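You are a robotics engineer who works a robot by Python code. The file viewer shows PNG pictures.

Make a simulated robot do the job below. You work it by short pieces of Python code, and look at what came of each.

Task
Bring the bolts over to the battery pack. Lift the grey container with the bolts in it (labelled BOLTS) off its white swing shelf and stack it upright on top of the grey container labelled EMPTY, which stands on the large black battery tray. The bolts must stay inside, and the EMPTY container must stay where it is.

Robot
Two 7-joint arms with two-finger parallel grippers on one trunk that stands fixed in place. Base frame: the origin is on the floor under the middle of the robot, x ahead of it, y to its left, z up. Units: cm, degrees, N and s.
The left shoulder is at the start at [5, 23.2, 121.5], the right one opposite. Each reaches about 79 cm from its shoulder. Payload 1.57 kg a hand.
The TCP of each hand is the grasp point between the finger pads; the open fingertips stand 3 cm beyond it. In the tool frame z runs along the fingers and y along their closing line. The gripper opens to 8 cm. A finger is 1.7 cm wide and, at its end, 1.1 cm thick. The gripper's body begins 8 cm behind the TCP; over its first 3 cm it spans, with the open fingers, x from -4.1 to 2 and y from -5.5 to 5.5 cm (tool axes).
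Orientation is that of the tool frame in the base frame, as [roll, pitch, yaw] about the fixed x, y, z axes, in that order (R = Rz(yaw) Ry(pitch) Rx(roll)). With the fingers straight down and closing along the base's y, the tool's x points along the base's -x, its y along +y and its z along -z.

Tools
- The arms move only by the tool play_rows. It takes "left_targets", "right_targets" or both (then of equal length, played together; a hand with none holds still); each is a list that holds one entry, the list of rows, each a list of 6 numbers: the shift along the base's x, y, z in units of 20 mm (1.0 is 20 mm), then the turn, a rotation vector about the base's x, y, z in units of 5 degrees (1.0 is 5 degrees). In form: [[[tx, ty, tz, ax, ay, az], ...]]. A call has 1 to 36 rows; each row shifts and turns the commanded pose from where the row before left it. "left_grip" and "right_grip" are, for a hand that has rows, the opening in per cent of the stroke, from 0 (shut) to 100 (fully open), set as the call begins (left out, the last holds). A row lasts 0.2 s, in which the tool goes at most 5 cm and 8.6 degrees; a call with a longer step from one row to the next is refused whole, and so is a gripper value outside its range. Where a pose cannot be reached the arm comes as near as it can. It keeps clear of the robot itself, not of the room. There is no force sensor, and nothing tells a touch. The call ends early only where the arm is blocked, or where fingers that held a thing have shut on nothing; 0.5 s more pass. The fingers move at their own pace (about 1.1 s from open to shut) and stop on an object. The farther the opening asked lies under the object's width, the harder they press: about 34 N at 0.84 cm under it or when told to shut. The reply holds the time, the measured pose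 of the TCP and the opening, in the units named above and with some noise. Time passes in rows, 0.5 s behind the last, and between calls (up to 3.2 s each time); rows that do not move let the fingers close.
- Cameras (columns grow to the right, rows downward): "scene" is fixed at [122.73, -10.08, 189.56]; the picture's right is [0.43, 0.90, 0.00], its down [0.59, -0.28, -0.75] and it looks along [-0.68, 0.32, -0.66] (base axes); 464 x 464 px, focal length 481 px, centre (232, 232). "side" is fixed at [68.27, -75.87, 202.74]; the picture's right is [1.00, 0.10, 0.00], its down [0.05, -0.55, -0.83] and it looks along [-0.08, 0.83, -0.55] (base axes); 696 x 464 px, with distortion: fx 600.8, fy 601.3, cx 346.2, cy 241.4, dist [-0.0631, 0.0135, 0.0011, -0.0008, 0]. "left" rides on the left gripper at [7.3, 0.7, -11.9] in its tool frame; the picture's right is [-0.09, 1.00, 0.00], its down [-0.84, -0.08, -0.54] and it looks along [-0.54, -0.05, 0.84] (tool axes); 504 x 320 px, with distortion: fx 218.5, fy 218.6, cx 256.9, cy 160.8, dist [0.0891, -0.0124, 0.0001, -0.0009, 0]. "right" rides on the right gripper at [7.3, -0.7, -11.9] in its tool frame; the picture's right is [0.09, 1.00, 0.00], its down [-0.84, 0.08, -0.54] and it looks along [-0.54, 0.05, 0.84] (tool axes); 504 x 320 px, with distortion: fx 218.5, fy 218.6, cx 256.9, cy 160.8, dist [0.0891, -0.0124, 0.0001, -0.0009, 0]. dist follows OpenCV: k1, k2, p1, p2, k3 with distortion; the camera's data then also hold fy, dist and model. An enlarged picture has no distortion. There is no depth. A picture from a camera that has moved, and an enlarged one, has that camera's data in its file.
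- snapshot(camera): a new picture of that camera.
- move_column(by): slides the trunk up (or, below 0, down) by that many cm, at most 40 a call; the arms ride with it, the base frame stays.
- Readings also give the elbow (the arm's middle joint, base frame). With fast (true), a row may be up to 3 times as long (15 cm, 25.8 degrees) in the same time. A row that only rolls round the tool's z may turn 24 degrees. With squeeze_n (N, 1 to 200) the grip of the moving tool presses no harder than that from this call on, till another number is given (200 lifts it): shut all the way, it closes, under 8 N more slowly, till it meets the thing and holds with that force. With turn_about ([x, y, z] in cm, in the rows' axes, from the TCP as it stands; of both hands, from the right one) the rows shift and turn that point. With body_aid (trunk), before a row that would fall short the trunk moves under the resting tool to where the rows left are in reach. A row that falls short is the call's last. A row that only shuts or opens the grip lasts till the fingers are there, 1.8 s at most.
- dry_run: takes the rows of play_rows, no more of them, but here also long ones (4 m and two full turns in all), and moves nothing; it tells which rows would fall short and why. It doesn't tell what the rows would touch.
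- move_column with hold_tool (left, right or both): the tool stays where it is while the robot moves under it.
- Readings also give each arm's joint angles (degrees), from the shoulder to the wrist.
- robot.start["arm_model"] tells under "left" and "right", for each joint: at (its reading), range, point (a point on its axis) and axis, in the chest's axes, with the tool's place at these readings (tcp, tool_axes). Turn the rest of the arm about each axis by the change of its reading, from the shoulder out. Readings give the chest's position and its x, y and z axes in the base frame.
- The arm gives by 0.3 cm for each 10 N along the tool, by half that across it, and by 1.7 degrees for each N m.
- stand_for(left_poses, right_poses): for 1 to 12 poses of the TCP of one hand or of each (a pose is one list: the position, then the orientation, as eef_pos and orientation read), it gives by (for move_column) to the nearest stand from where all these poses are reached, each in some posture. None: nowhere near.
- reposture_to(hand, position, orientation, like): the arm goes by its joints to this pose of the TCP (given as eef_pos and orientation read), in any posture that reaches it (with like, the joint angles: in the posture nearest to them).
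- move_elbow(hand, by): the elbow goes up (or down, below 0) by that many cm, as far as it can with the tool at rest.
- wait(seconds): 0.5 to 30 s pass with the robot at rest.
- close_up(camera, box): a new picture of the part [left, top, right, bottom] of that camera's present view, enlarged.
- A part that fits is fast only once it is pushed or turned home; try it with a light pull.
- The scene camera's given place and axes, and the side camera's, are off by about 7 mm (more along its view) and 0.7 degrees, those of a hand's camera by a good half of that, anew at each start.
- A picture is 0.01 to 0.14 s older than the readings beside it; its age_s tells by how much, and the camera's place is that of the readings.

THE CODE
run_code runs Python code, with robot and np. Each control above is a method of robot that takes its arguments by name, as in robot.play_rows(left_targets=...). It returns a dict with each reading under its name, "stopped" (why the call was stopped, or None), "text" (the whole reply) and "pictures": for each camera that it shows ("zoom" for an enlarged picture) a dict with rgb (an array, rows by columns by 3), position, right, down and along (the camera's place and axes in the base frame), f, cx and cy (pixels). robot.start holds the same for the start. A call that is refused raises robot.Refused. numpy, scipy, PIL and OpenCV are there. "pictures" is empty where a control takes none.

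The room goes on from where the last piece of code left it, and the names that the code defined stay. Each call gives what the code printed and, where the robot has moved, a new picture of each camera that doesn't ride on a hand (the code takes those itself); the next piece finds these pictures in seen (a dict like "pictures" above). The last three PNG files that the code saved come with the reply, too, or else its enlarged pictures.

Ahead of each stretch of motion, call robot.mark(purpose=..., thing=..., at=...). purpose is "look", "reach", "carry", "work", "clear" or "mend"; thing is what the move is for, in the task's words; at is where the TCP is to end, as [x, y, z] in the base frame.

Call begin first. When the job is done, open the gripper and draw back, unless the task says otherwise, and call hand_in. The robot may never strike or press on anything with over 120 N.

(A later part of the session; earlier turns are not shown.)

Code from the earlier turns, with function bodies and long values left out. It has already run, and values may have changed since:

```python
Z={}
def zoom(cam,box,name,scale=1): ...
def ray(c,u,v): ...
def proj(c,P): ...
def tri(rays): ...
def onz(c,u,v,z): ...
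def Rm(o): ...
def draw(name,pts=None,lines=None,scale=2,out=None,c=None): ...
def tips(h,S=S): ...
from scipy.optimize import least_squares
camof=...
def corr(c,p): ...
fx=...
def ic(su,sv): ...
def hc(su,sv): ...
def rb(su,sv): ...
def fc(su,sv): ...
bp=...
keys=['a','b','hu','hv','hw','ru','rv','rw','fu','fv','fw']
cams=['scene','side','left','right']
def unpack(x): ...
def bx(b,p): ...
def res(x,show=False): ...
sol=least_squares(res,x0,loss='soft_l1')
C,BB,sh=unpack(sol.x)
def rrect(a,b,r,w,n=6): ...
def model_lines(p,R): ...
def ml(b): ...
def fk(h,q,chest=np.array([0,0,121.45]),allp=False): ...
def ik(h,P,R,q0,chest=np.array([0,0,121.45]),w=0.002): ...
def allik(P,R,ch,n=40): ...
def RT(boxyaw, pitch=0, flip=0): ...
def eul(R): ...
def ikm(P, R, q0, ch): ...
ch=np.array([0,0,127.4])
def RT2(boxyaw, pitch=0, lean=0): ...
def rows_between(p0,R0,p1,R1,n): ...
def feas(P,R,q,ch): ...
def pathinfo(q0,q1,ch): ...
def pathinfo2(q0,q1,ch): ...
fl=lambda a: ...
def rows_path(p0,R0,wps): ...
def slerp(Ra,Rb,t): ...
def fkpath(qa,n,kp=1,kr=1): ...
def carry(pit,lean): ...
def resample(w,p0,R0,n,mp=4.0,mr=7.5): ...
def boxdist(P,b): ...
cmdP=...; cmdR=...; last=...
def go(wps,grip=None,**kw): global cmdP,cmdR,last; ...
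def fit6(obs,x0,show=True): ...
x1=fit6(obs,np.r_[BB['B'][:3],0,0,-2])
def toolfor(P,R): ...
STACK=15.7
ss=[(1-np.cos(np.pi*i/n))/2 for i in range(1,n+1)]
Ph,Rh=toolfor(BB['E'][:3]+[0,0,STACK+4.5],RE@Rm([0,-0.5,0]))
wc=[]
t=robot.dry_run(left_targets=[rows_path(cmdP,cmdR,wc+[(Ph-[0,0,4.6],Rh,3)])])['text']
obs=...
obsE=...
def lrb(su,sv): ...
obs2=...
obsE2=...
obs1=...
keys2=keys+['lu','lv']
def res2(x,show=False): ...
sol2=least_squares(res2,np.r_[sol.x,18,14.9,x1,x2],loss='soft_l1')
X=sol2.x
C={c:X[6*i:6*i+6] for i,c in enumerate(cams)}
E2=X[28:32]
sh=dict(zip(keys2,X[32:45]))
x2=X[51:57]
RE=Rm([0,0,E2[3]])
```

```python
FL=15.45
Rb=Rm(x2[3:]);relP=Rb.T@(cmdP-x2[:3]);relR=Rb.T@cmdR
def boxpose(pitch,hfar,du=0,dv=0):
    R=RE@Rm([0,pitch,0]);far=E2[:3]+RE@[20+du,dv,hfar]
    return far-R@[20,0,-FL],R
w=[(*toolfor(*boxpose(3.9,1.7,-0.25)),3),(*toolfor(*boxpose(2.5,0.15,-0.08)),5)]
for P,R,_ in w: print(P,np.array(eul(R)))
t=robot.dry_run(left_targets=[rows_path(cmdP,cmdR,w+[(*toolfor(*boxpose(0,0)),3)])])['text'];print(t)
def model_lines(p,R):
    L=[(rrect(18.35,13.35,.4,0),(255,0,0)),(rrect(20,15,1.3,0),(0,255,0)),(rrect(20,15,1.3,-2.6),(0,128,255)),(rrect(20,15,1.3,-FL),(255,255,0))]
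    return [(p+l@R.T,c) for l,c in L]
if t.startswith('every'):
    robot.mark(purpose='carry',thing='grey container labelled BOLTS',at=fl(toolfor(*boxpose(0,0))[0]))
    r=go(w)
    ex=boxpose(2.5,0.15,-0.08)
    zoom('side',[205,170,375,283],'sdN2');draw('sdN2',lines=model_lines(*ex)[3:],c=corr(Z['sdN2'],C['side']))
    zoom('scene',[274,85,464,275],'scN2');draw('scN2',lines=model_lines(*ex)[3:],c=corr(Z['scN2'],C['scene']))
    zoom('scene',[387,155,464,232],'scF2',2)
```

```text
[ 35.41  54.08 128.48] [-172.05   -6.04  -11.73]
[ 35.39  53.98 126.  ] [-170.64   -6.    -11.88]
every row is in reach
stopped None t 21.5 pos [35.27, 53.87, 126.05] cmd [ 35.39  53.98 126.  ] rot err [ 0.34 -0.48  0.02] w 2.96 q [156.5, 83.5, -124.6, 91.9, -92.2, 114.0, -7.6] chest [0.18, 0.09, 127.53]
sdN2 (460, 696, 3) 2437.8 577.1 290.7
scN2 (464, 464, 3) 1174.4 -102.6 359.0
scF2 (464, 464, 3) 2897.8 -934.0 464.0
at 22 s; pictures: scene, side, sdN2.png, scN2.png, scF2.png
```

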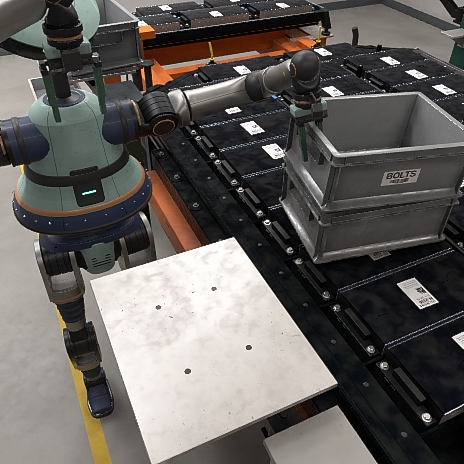

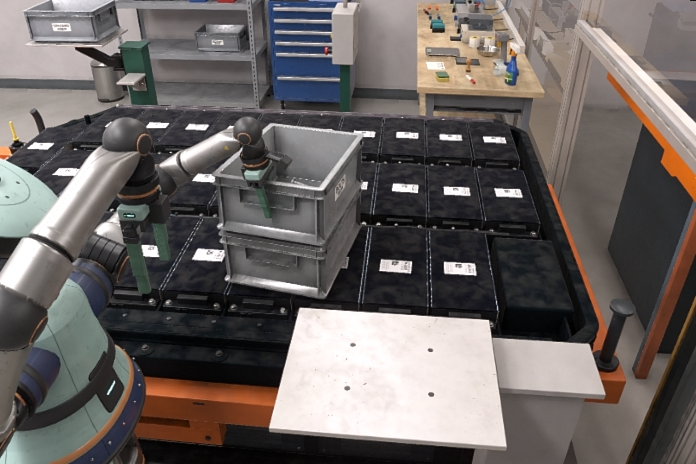

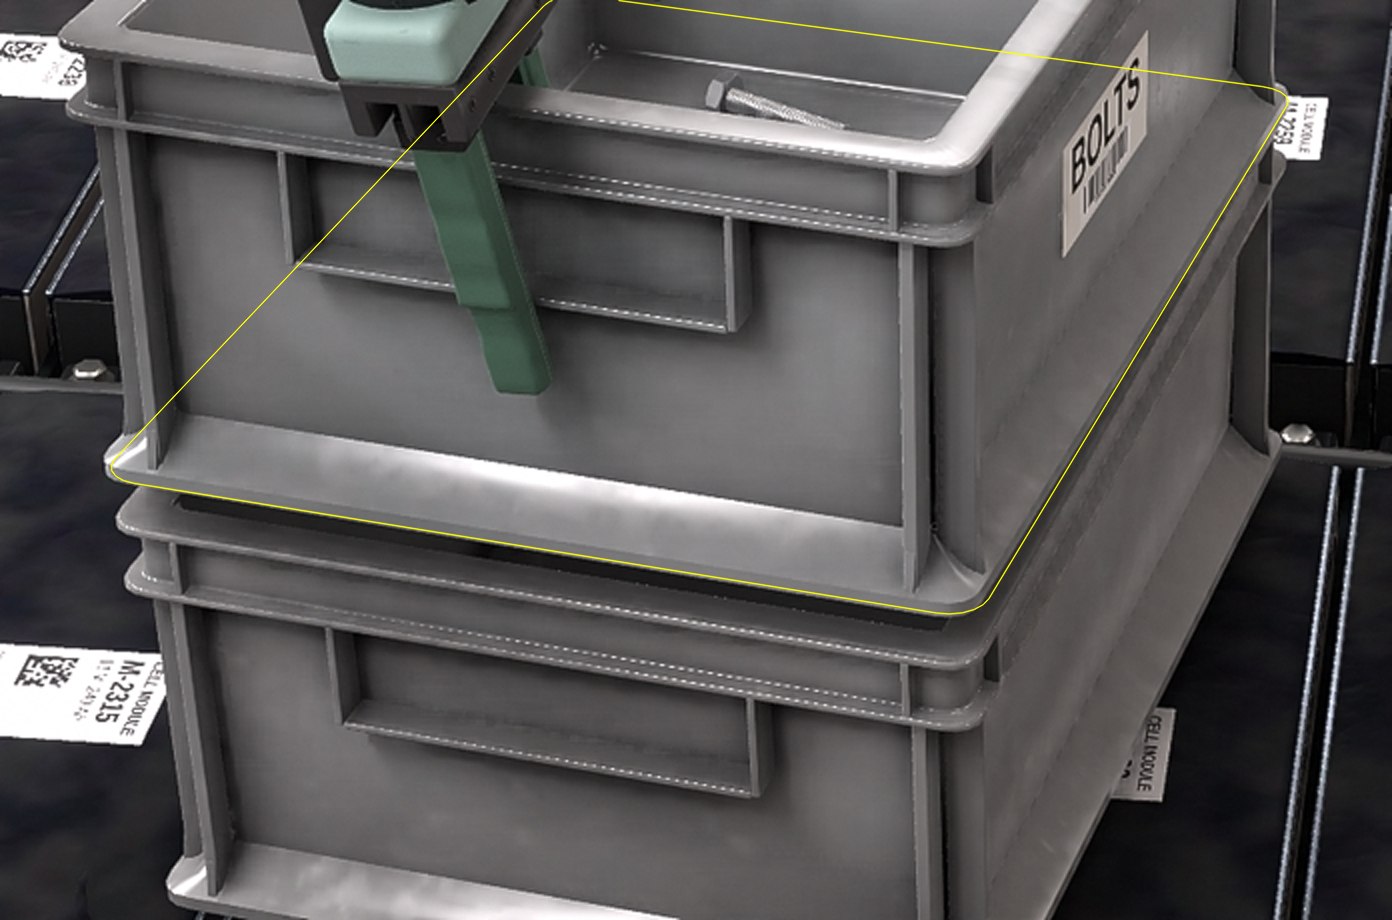

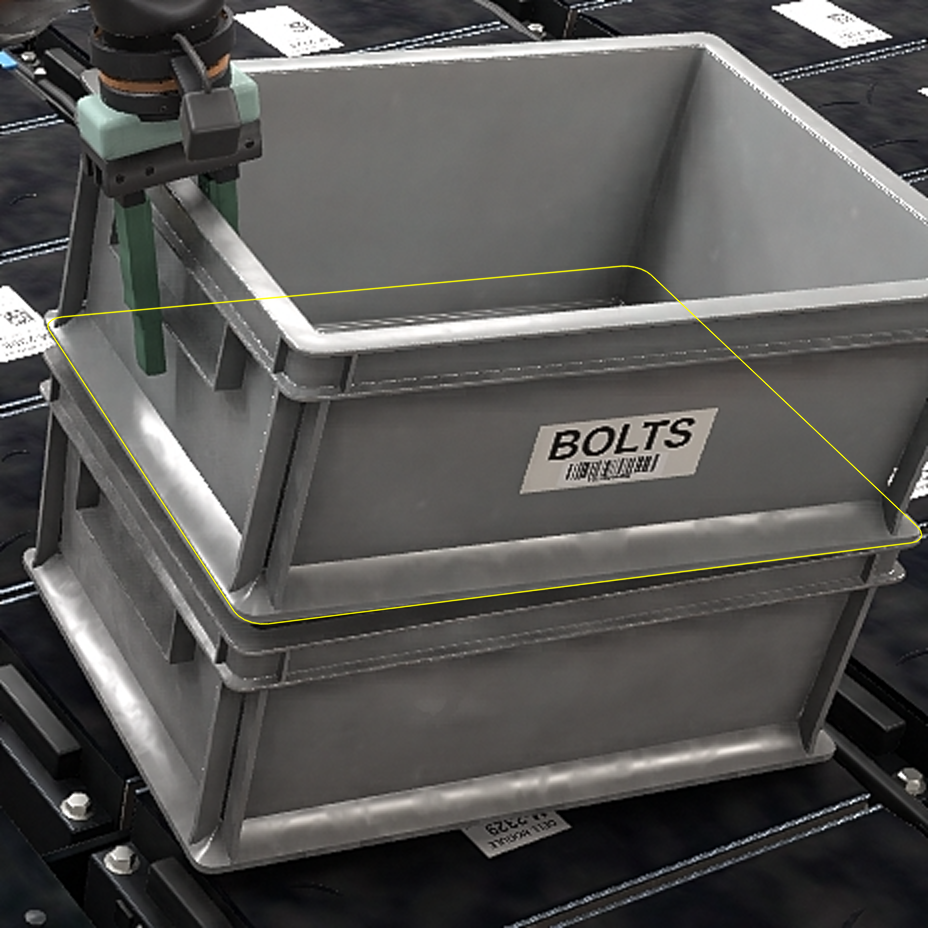

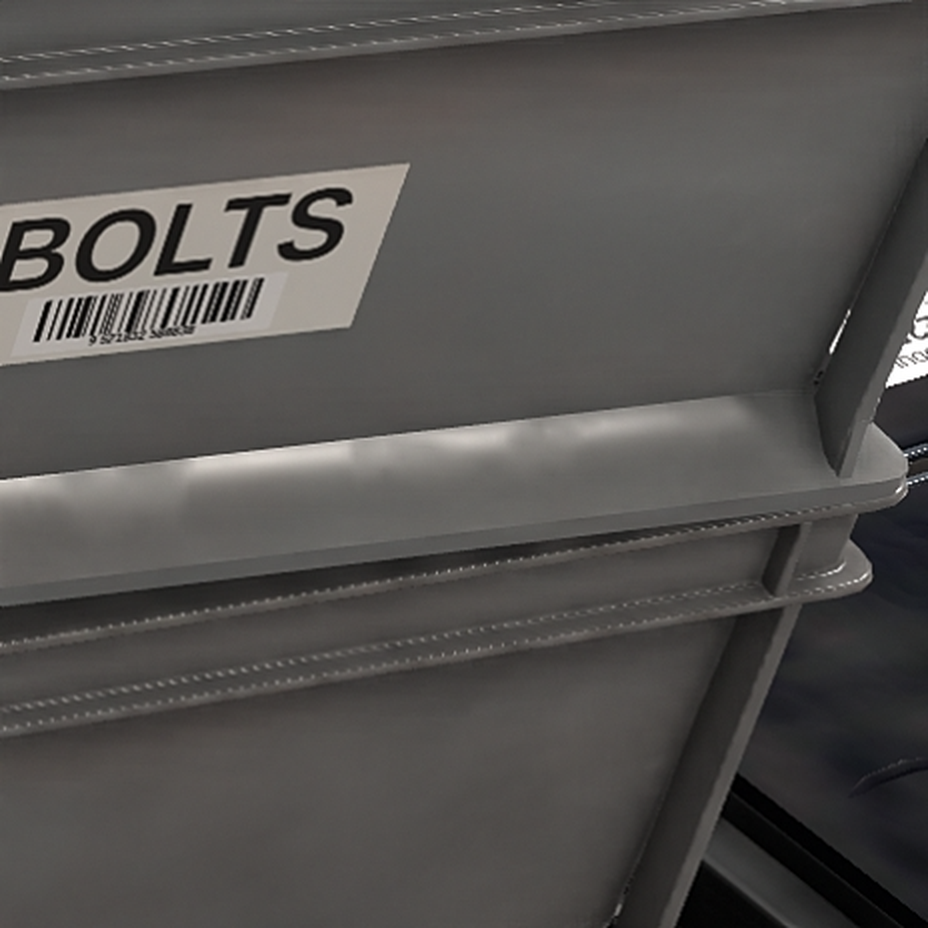

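```python
Pf,Rf=toolfor(*boxpose(0,-0.08,0.1,-0.1))
Rf=slerp(cmdR,Rf,0.6)
r=go([(Pf,Rf,5)])
zoom('side',[205,170,375,283],'sdN3',2)
zoom('scene',[274,85,464,275],'scN3',2)
zoom('scene',[275,145,365,235],'scF3',2)
```

```text
stopped None t 22.8 pos [35.31, 53.59, 124.3] cmd [ 35.44  53.71 124.1 ] rot err [ 0.35 -0.43  0.18] w 2.81 q [155.1, 85.6, -124.9, 95.5, -94.3, 112.6, -6.1] chest [0.16, 0.06, 127.54]
sdN3 (460, 696, 3) 2437.8 577.1 290.7
scN3 (464, 464, 3) 1174.4 -102.6 359.0
scF3 (464, 464, 3) 2479.2 -221.7 448.5
at 23 s; pictures: scene, side, sdN3.png, scN3.png, scF3.png
```

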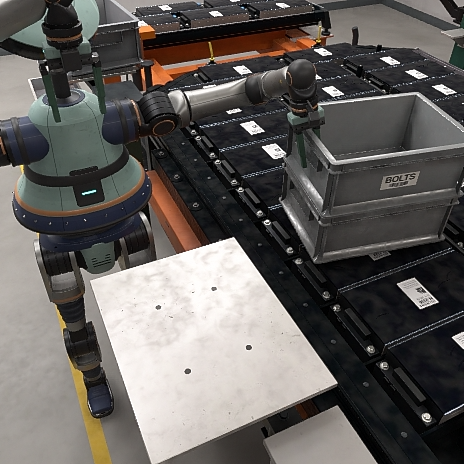

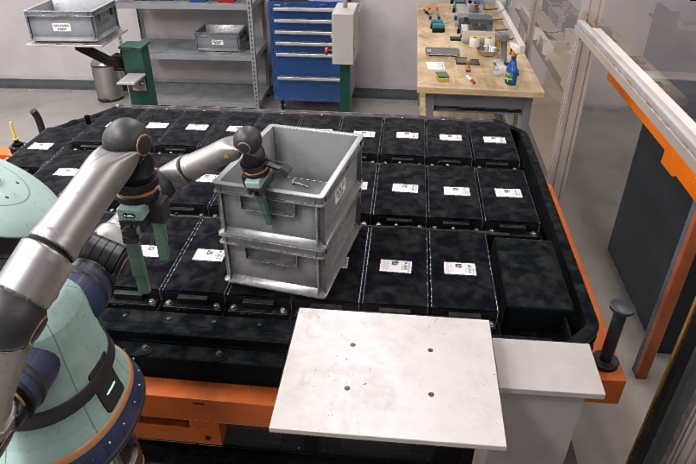

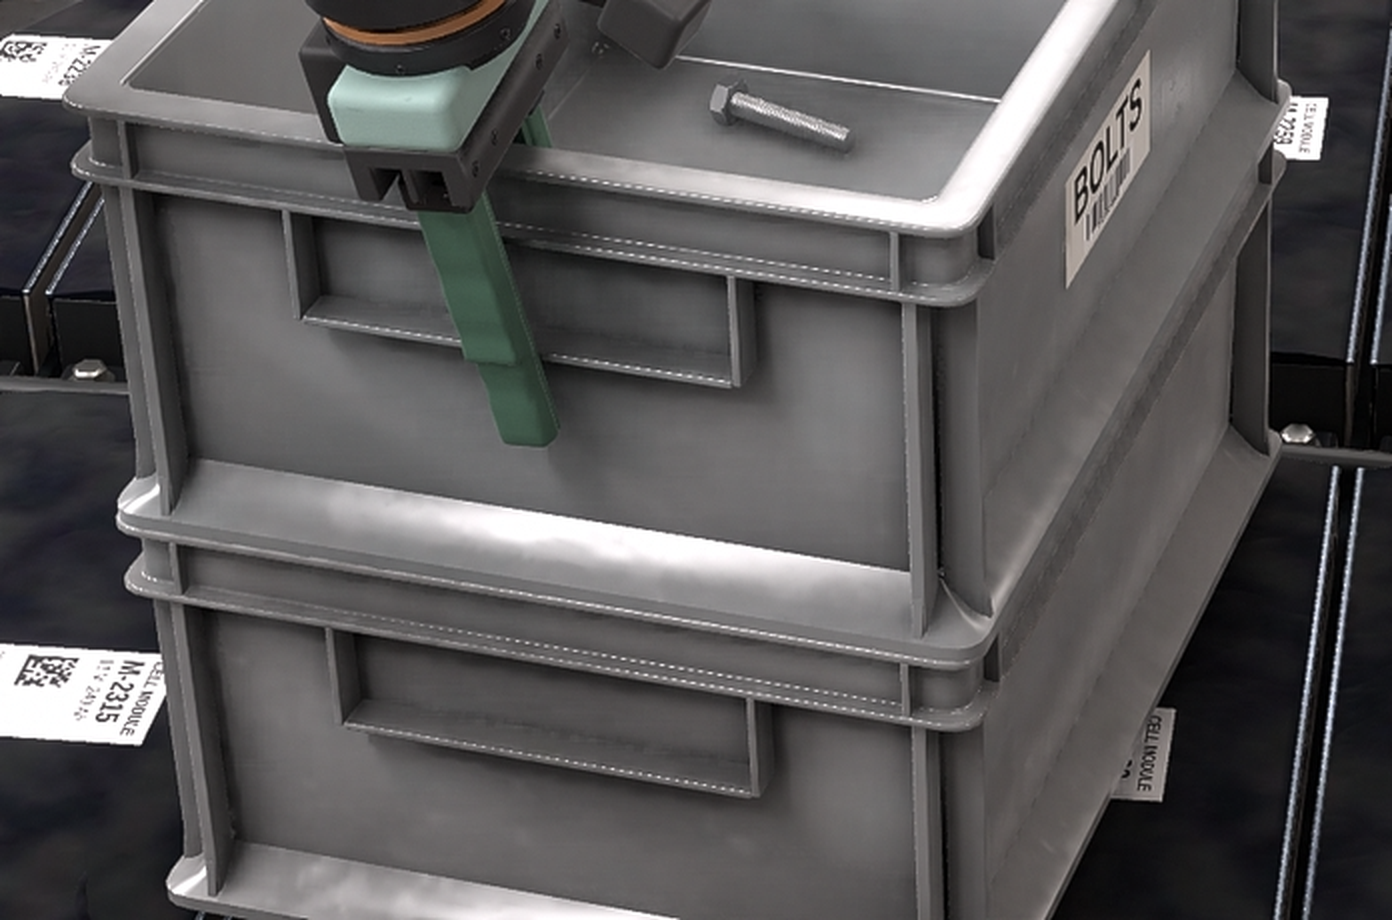

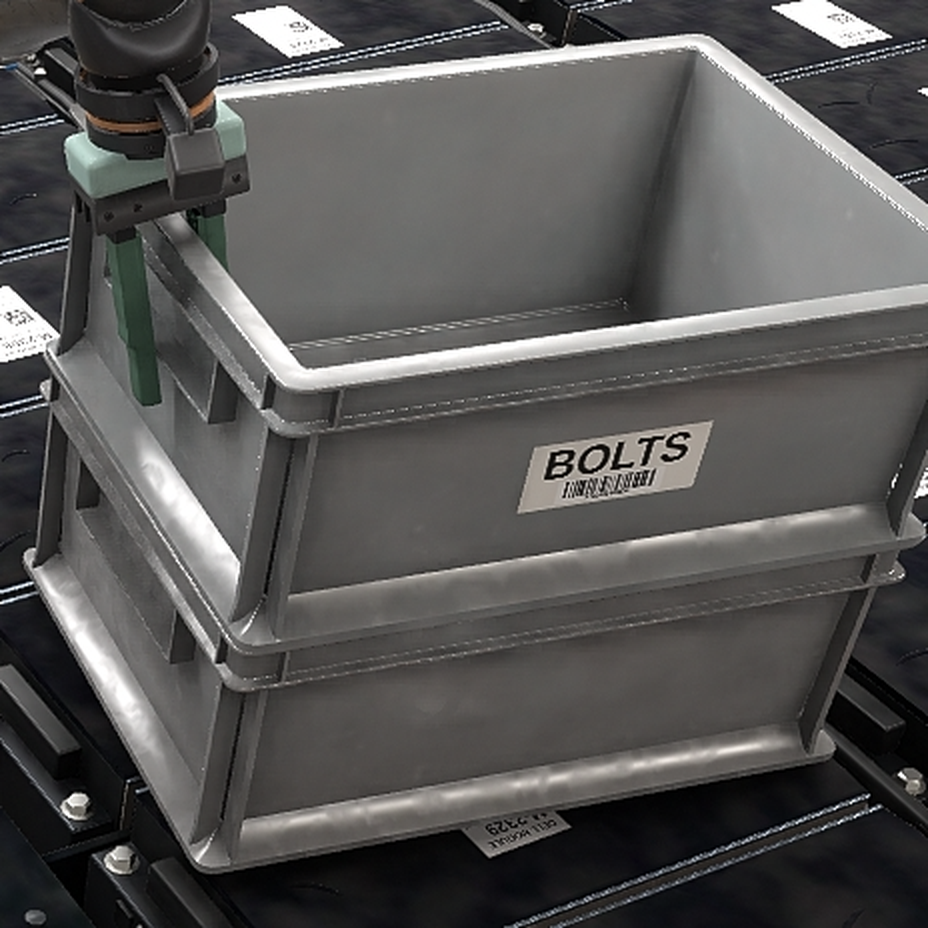

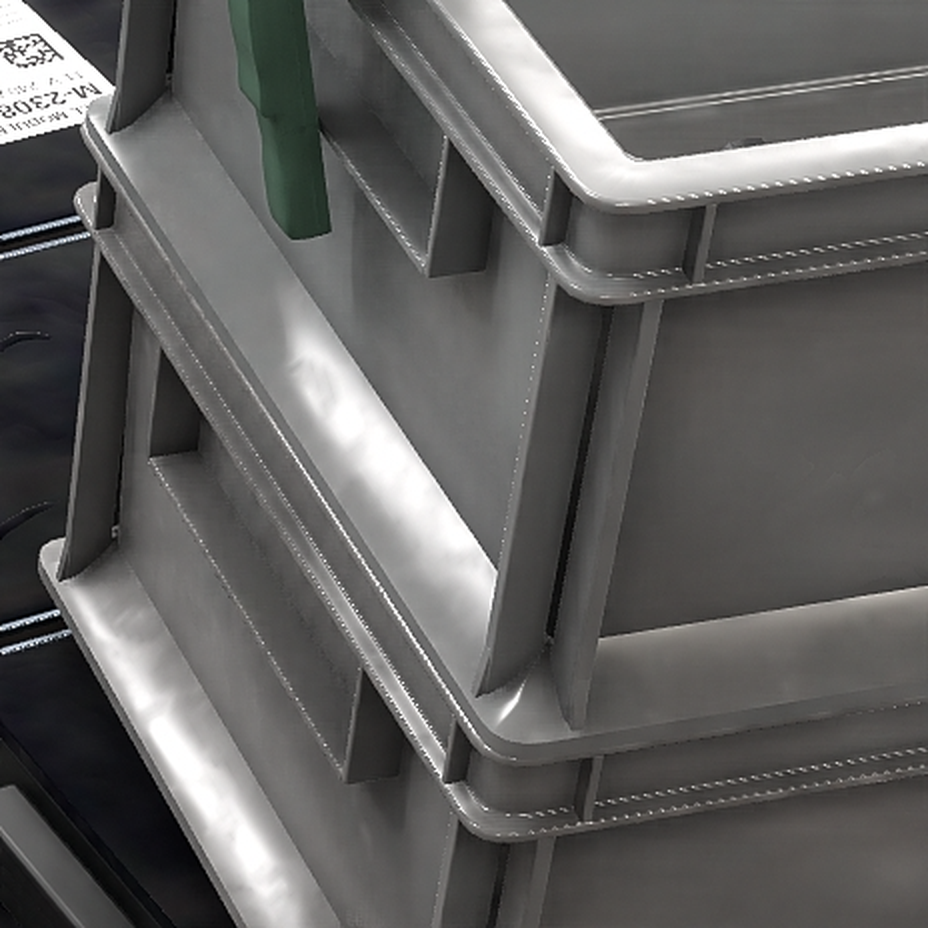

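```python
uE=RE[:,0]
w=[(cmdP-0.8*uE+[0,0,7],RT2(80,10,10),3),(cmdP-1.8*uE+[0,0,12],RT2(80,11,14),2),(cmdP-5*uE+[0,0,15],RT2(80,11,16),2),(cmdP-14*uE+[0,0,17],RT2(80,10,16),3)]
t=robot.dry_run(left_targets=[rows_path(cmdP,cmdR,w)])['text'];print(t,w[-1][0])
if t.startswith('every'):
    robot.mark(purpose='clear',thing='grey container labelled BOLTS',at=fl(w[-1][0]))
    r=go([(cmdP,cmdR,1)],grip=100)
    Z['L5']=robot.snapshot(camera='left')['pictures']['left']
    if r['left_grip_width']>7.5: r=go(w)
    draw('L5')
    Z['L6']=robot.snapshot(camera='left')['pictures']['left'];draw('L6')
    zoom('side',[170,85,410,305],'sdZ',2)
```

```text
left hand would fall short: row 6, 7, 8, 9, 10 (row 6: joint 1, 6 at its end (1 is at the shoulder); short by 2.3 cm and 1.0 degrees; another posture of the arm reaches the last pose; with body_aid the robot looks for a place from which the rows are in reach) [ 32.99  39.93 141.1 ]
at 23 s; pictures: scene, side
```

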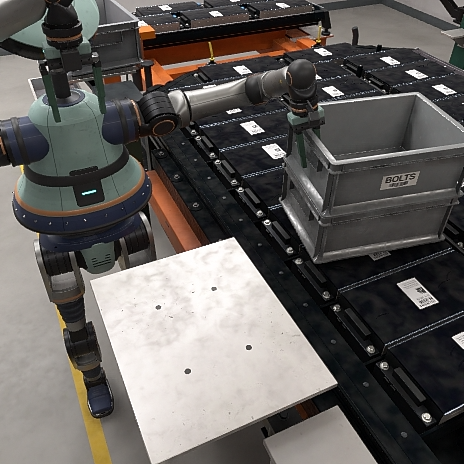

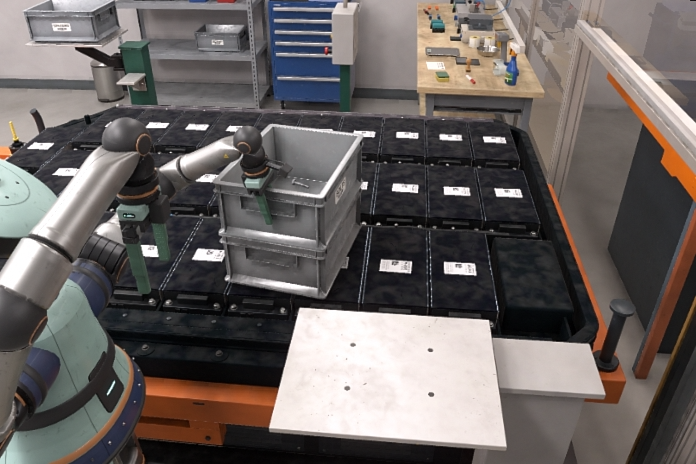

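```python
vE=RE[:,1]
def retreat(k,l):
    return [(cmdP-0.8*uE-2*k*vE+[0,0,7],RT2(80,10,6+.5*l),3),(cmdP-1.8*uE-4*k*vE+[0,0,11.5],RT2(80,11,6+l),2),(cmdP-5*uE-5.5*k*vE+[0,0,13],RT2(80,11,6+l),2),(cmdP-15*uE-8*k*vE+[0,0,14],RT2(80,10,6+l),3)]
for k in (0.5,1):
  for l in (4,10):
    w=retreat(k,l);q=np.array(last['left_joint angles']);o=[]
    for P,R,_ in w:
        q,e=ik('left',P,R,q,ch,w=.01);pts=fk('left',q,ch,True)[2]
        o.append((float(round(ikm(P,R,q,ch)[1],1)),float(boxdist(np.linspace(pts[3],pts[5],20),E2+[0,0,FL,0]).min().round(1))))
    print(k,l,w[-1][0],o,robot.dry_run(left_targets=[rows_path(cmdP,cmdR,w)])['text'][:120])
```

```text
0.5 4 [ 36.75  38.24 138.1 ] [(2.9, 10.9), (2.9, 13.6), (2.7, 15.1), (4.1, 17.5)] every row is in reach
0.5 10 [ 36.75  38.24 138.1 ] [(3.1, 10.4), (3.6, 12.4), (3.4, 13.4), (5.2, 15.3)] every row is in reach
1 4 [ 40.69  37.54 138.1 ] [(4.8, 10.8), (6.2, 13.1), (6.9, 14.2), (9.0, 16.9)] every row is in reach
1 10 [ 40.69  37.54 138.1 ] [(5.0, 10.5), (6.8, 12.5), (7.6, 13.6), (10.2, 16.0)] every row is in reach
at 23 s; pictures: scene, side
```

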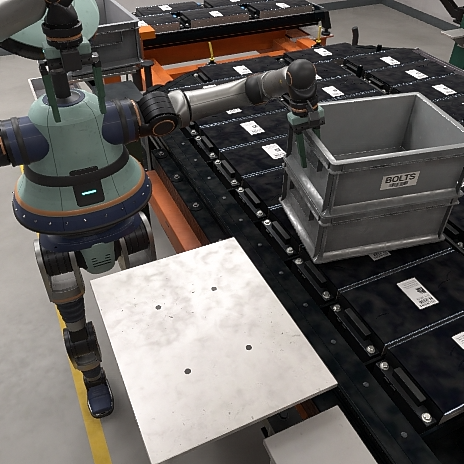

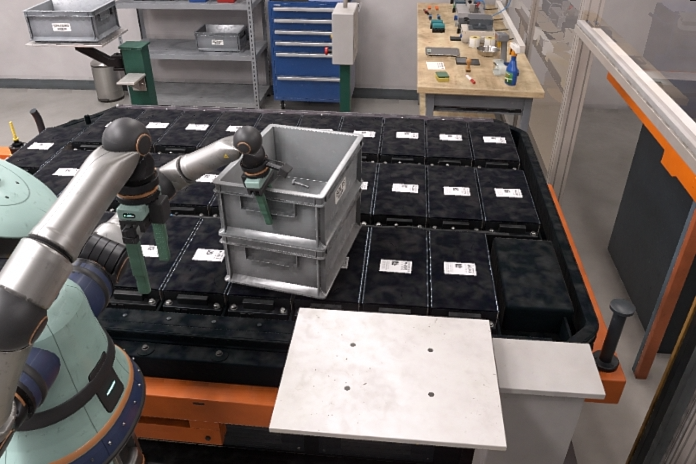

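```python
w=retreat(1,4);w[-1]=(w[-1][0]-3*uE,w[-1][1],4)
t=robot.dry_run(left_targets=[rows_path(cmdP,cmdR,w)])['text'];print(t,w[-1][0])
if t.startswith('every'):
    robot.mark(purpose='clear',thing='grey container labelled BOLTS',at=fl(w[-1][0]))
    r=go([(cmdP,cmdR,1)],grip=100)
    Z['L5']=robot.snapshot(camera='left')['pictures']['left']
    if r['left_grip_width']>7.5: r=go(w)
    draw('L5')
    top=E2+[0,0,FL,0]
    zoom('side',[170,95,410,305],'sdZ');draw('sdZ',lines=ml(top)[:2]+ml(E2)[3:],c=corr(Z['sdZ'],C['side']))
    zoom('scene',[274,85,464,275],'scZ');draw('scZ',lines=ml(top)[:2]+ml(E2)[3:],c=corr(Z['scZ'],C['scene']))
```

```text
every row is in reach [ 40.17  34.59 138.1 ]
stopped None t 23.7 pos [35.33, 53.47, 124.19] cmd [ 35.44  53.71 124.1 ] rot err [0.06 0.14 0.34] w 7.96 q [154.5, 85.6, -124.7, 94.9, -94.2, 112.4, -6.6] chest [-0.0, -0.05, 127.54]
stopped None t 26.9 pos [40.18, 34.58, 138.2] cmd [ 40.17  34.59 138.1 ] rot err [0.15 0.02 0.08] w 7.96 q [150.1, 51.8, -111.9, 87.2, -69.1, 113.1, 20.2] chest [-0.08, -0.03, 127.41]
sdZ (460, 696, 3) 1305.6 471.4 321.0
scZ (464, 464, 3) 1174.4 -102.6 359.0
at 27 s; pictures: scene, side, L5.png, sdZ.png, scZ.png
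```

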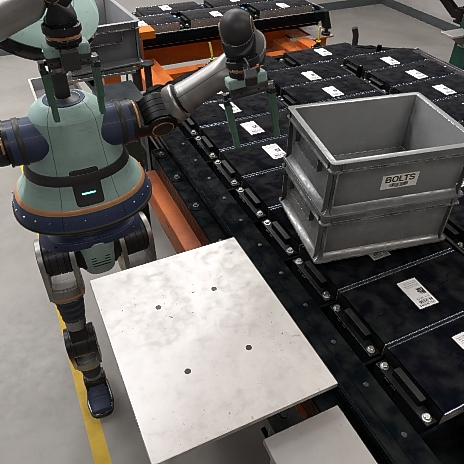

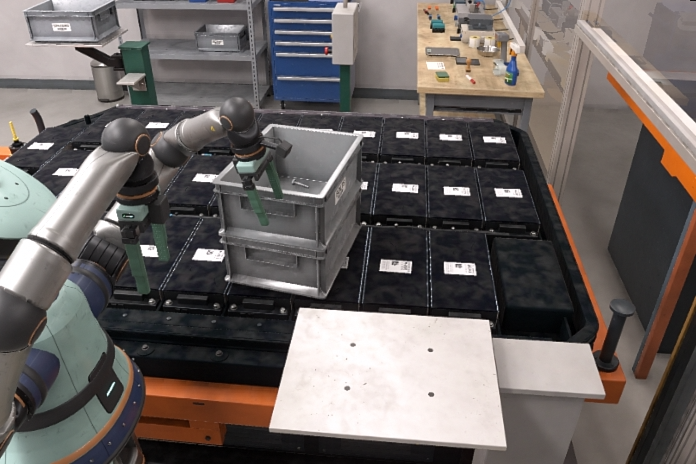

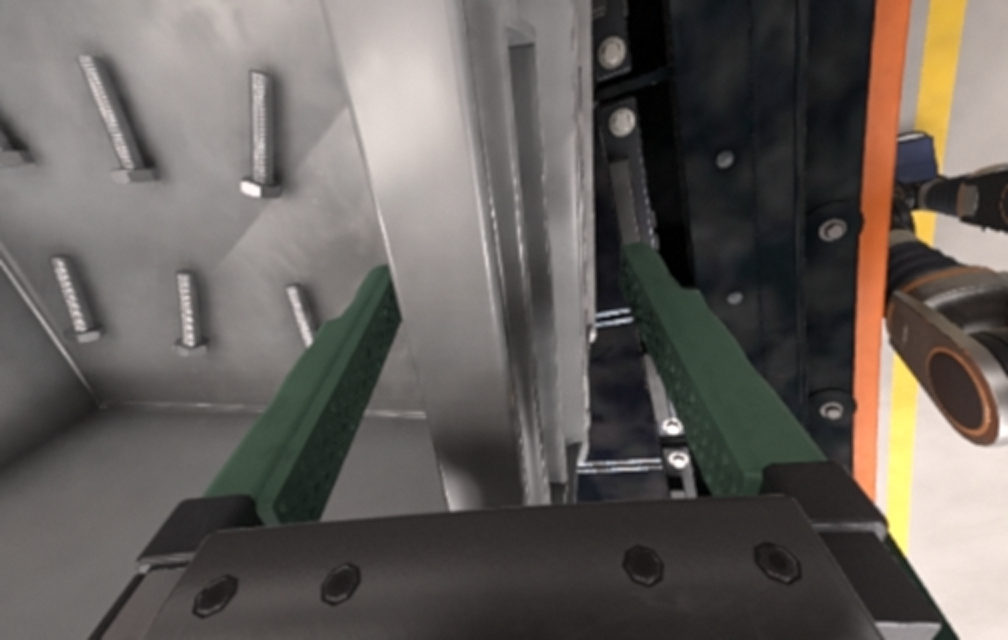

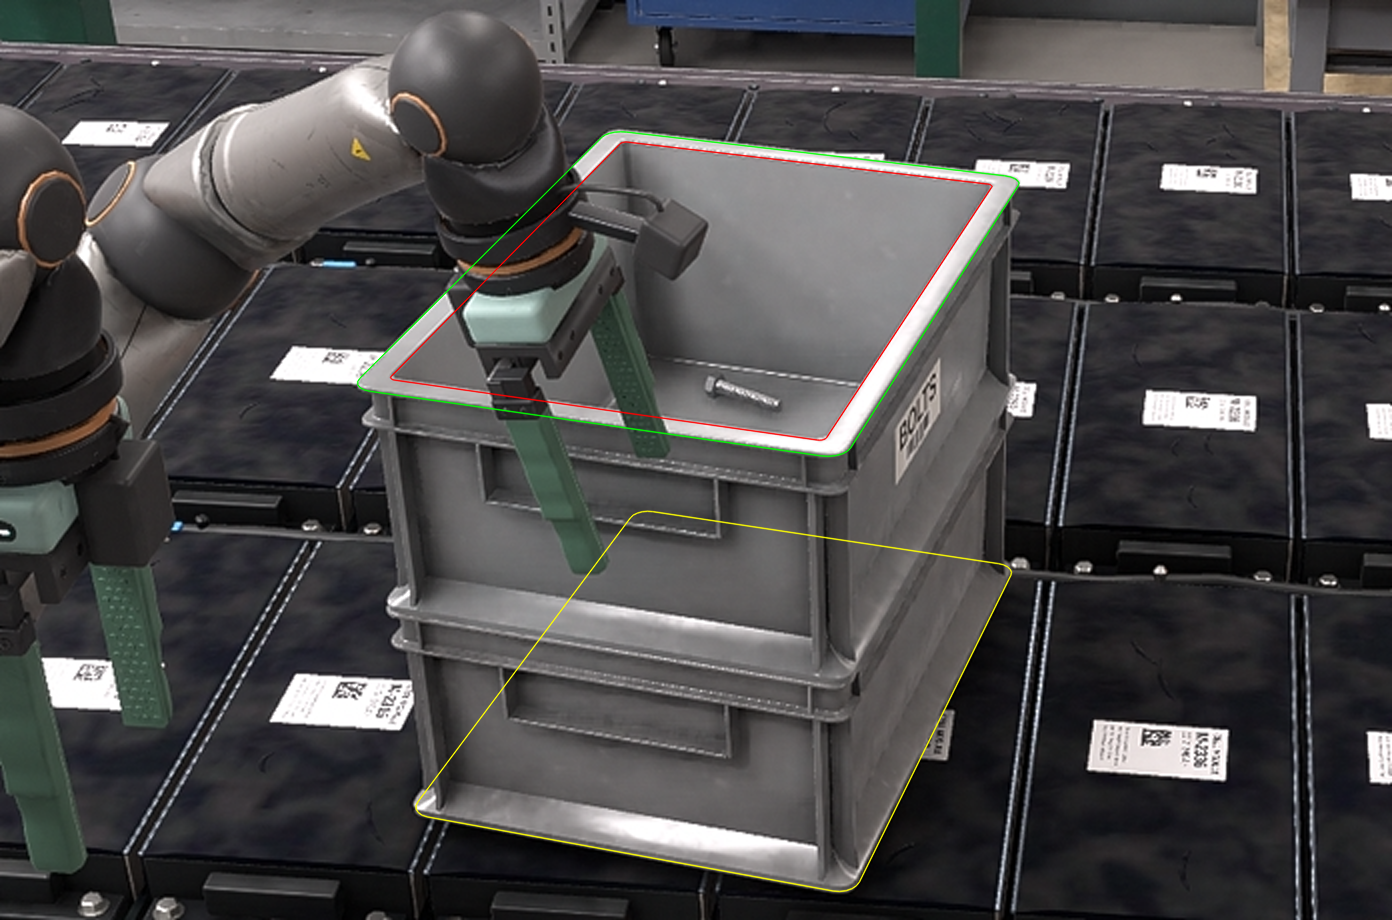

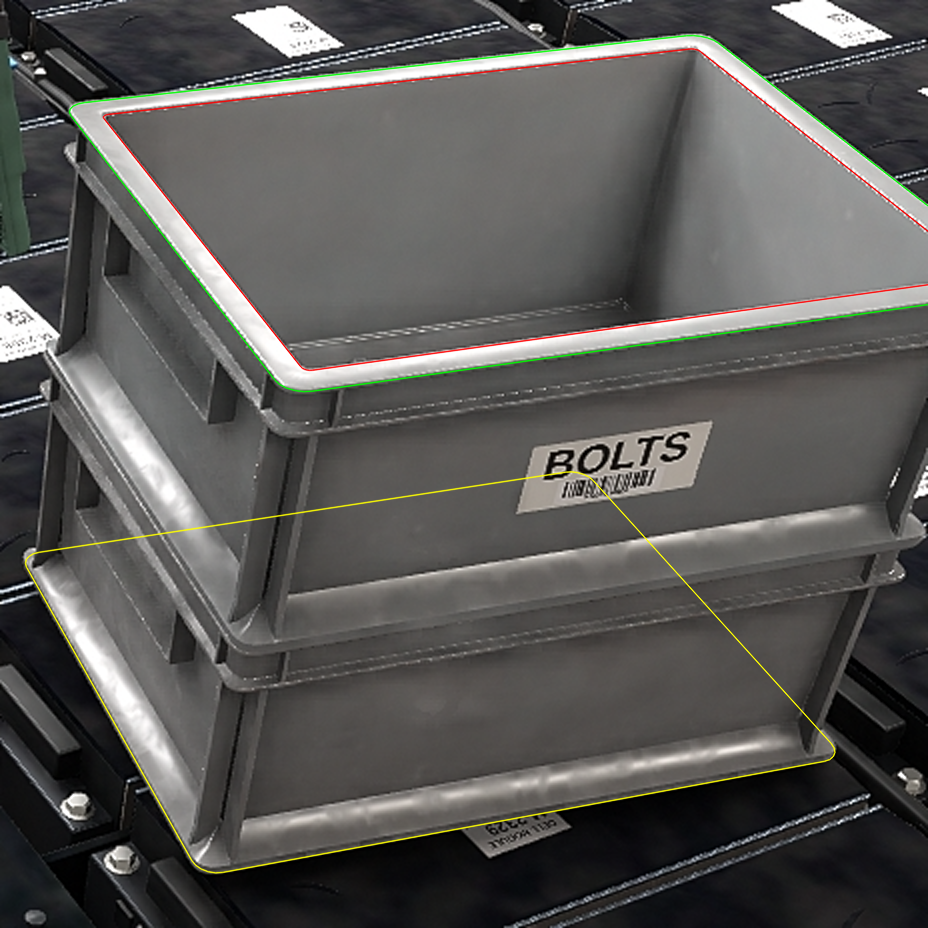

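Request:
hand_in()

```text
Handed in.
```

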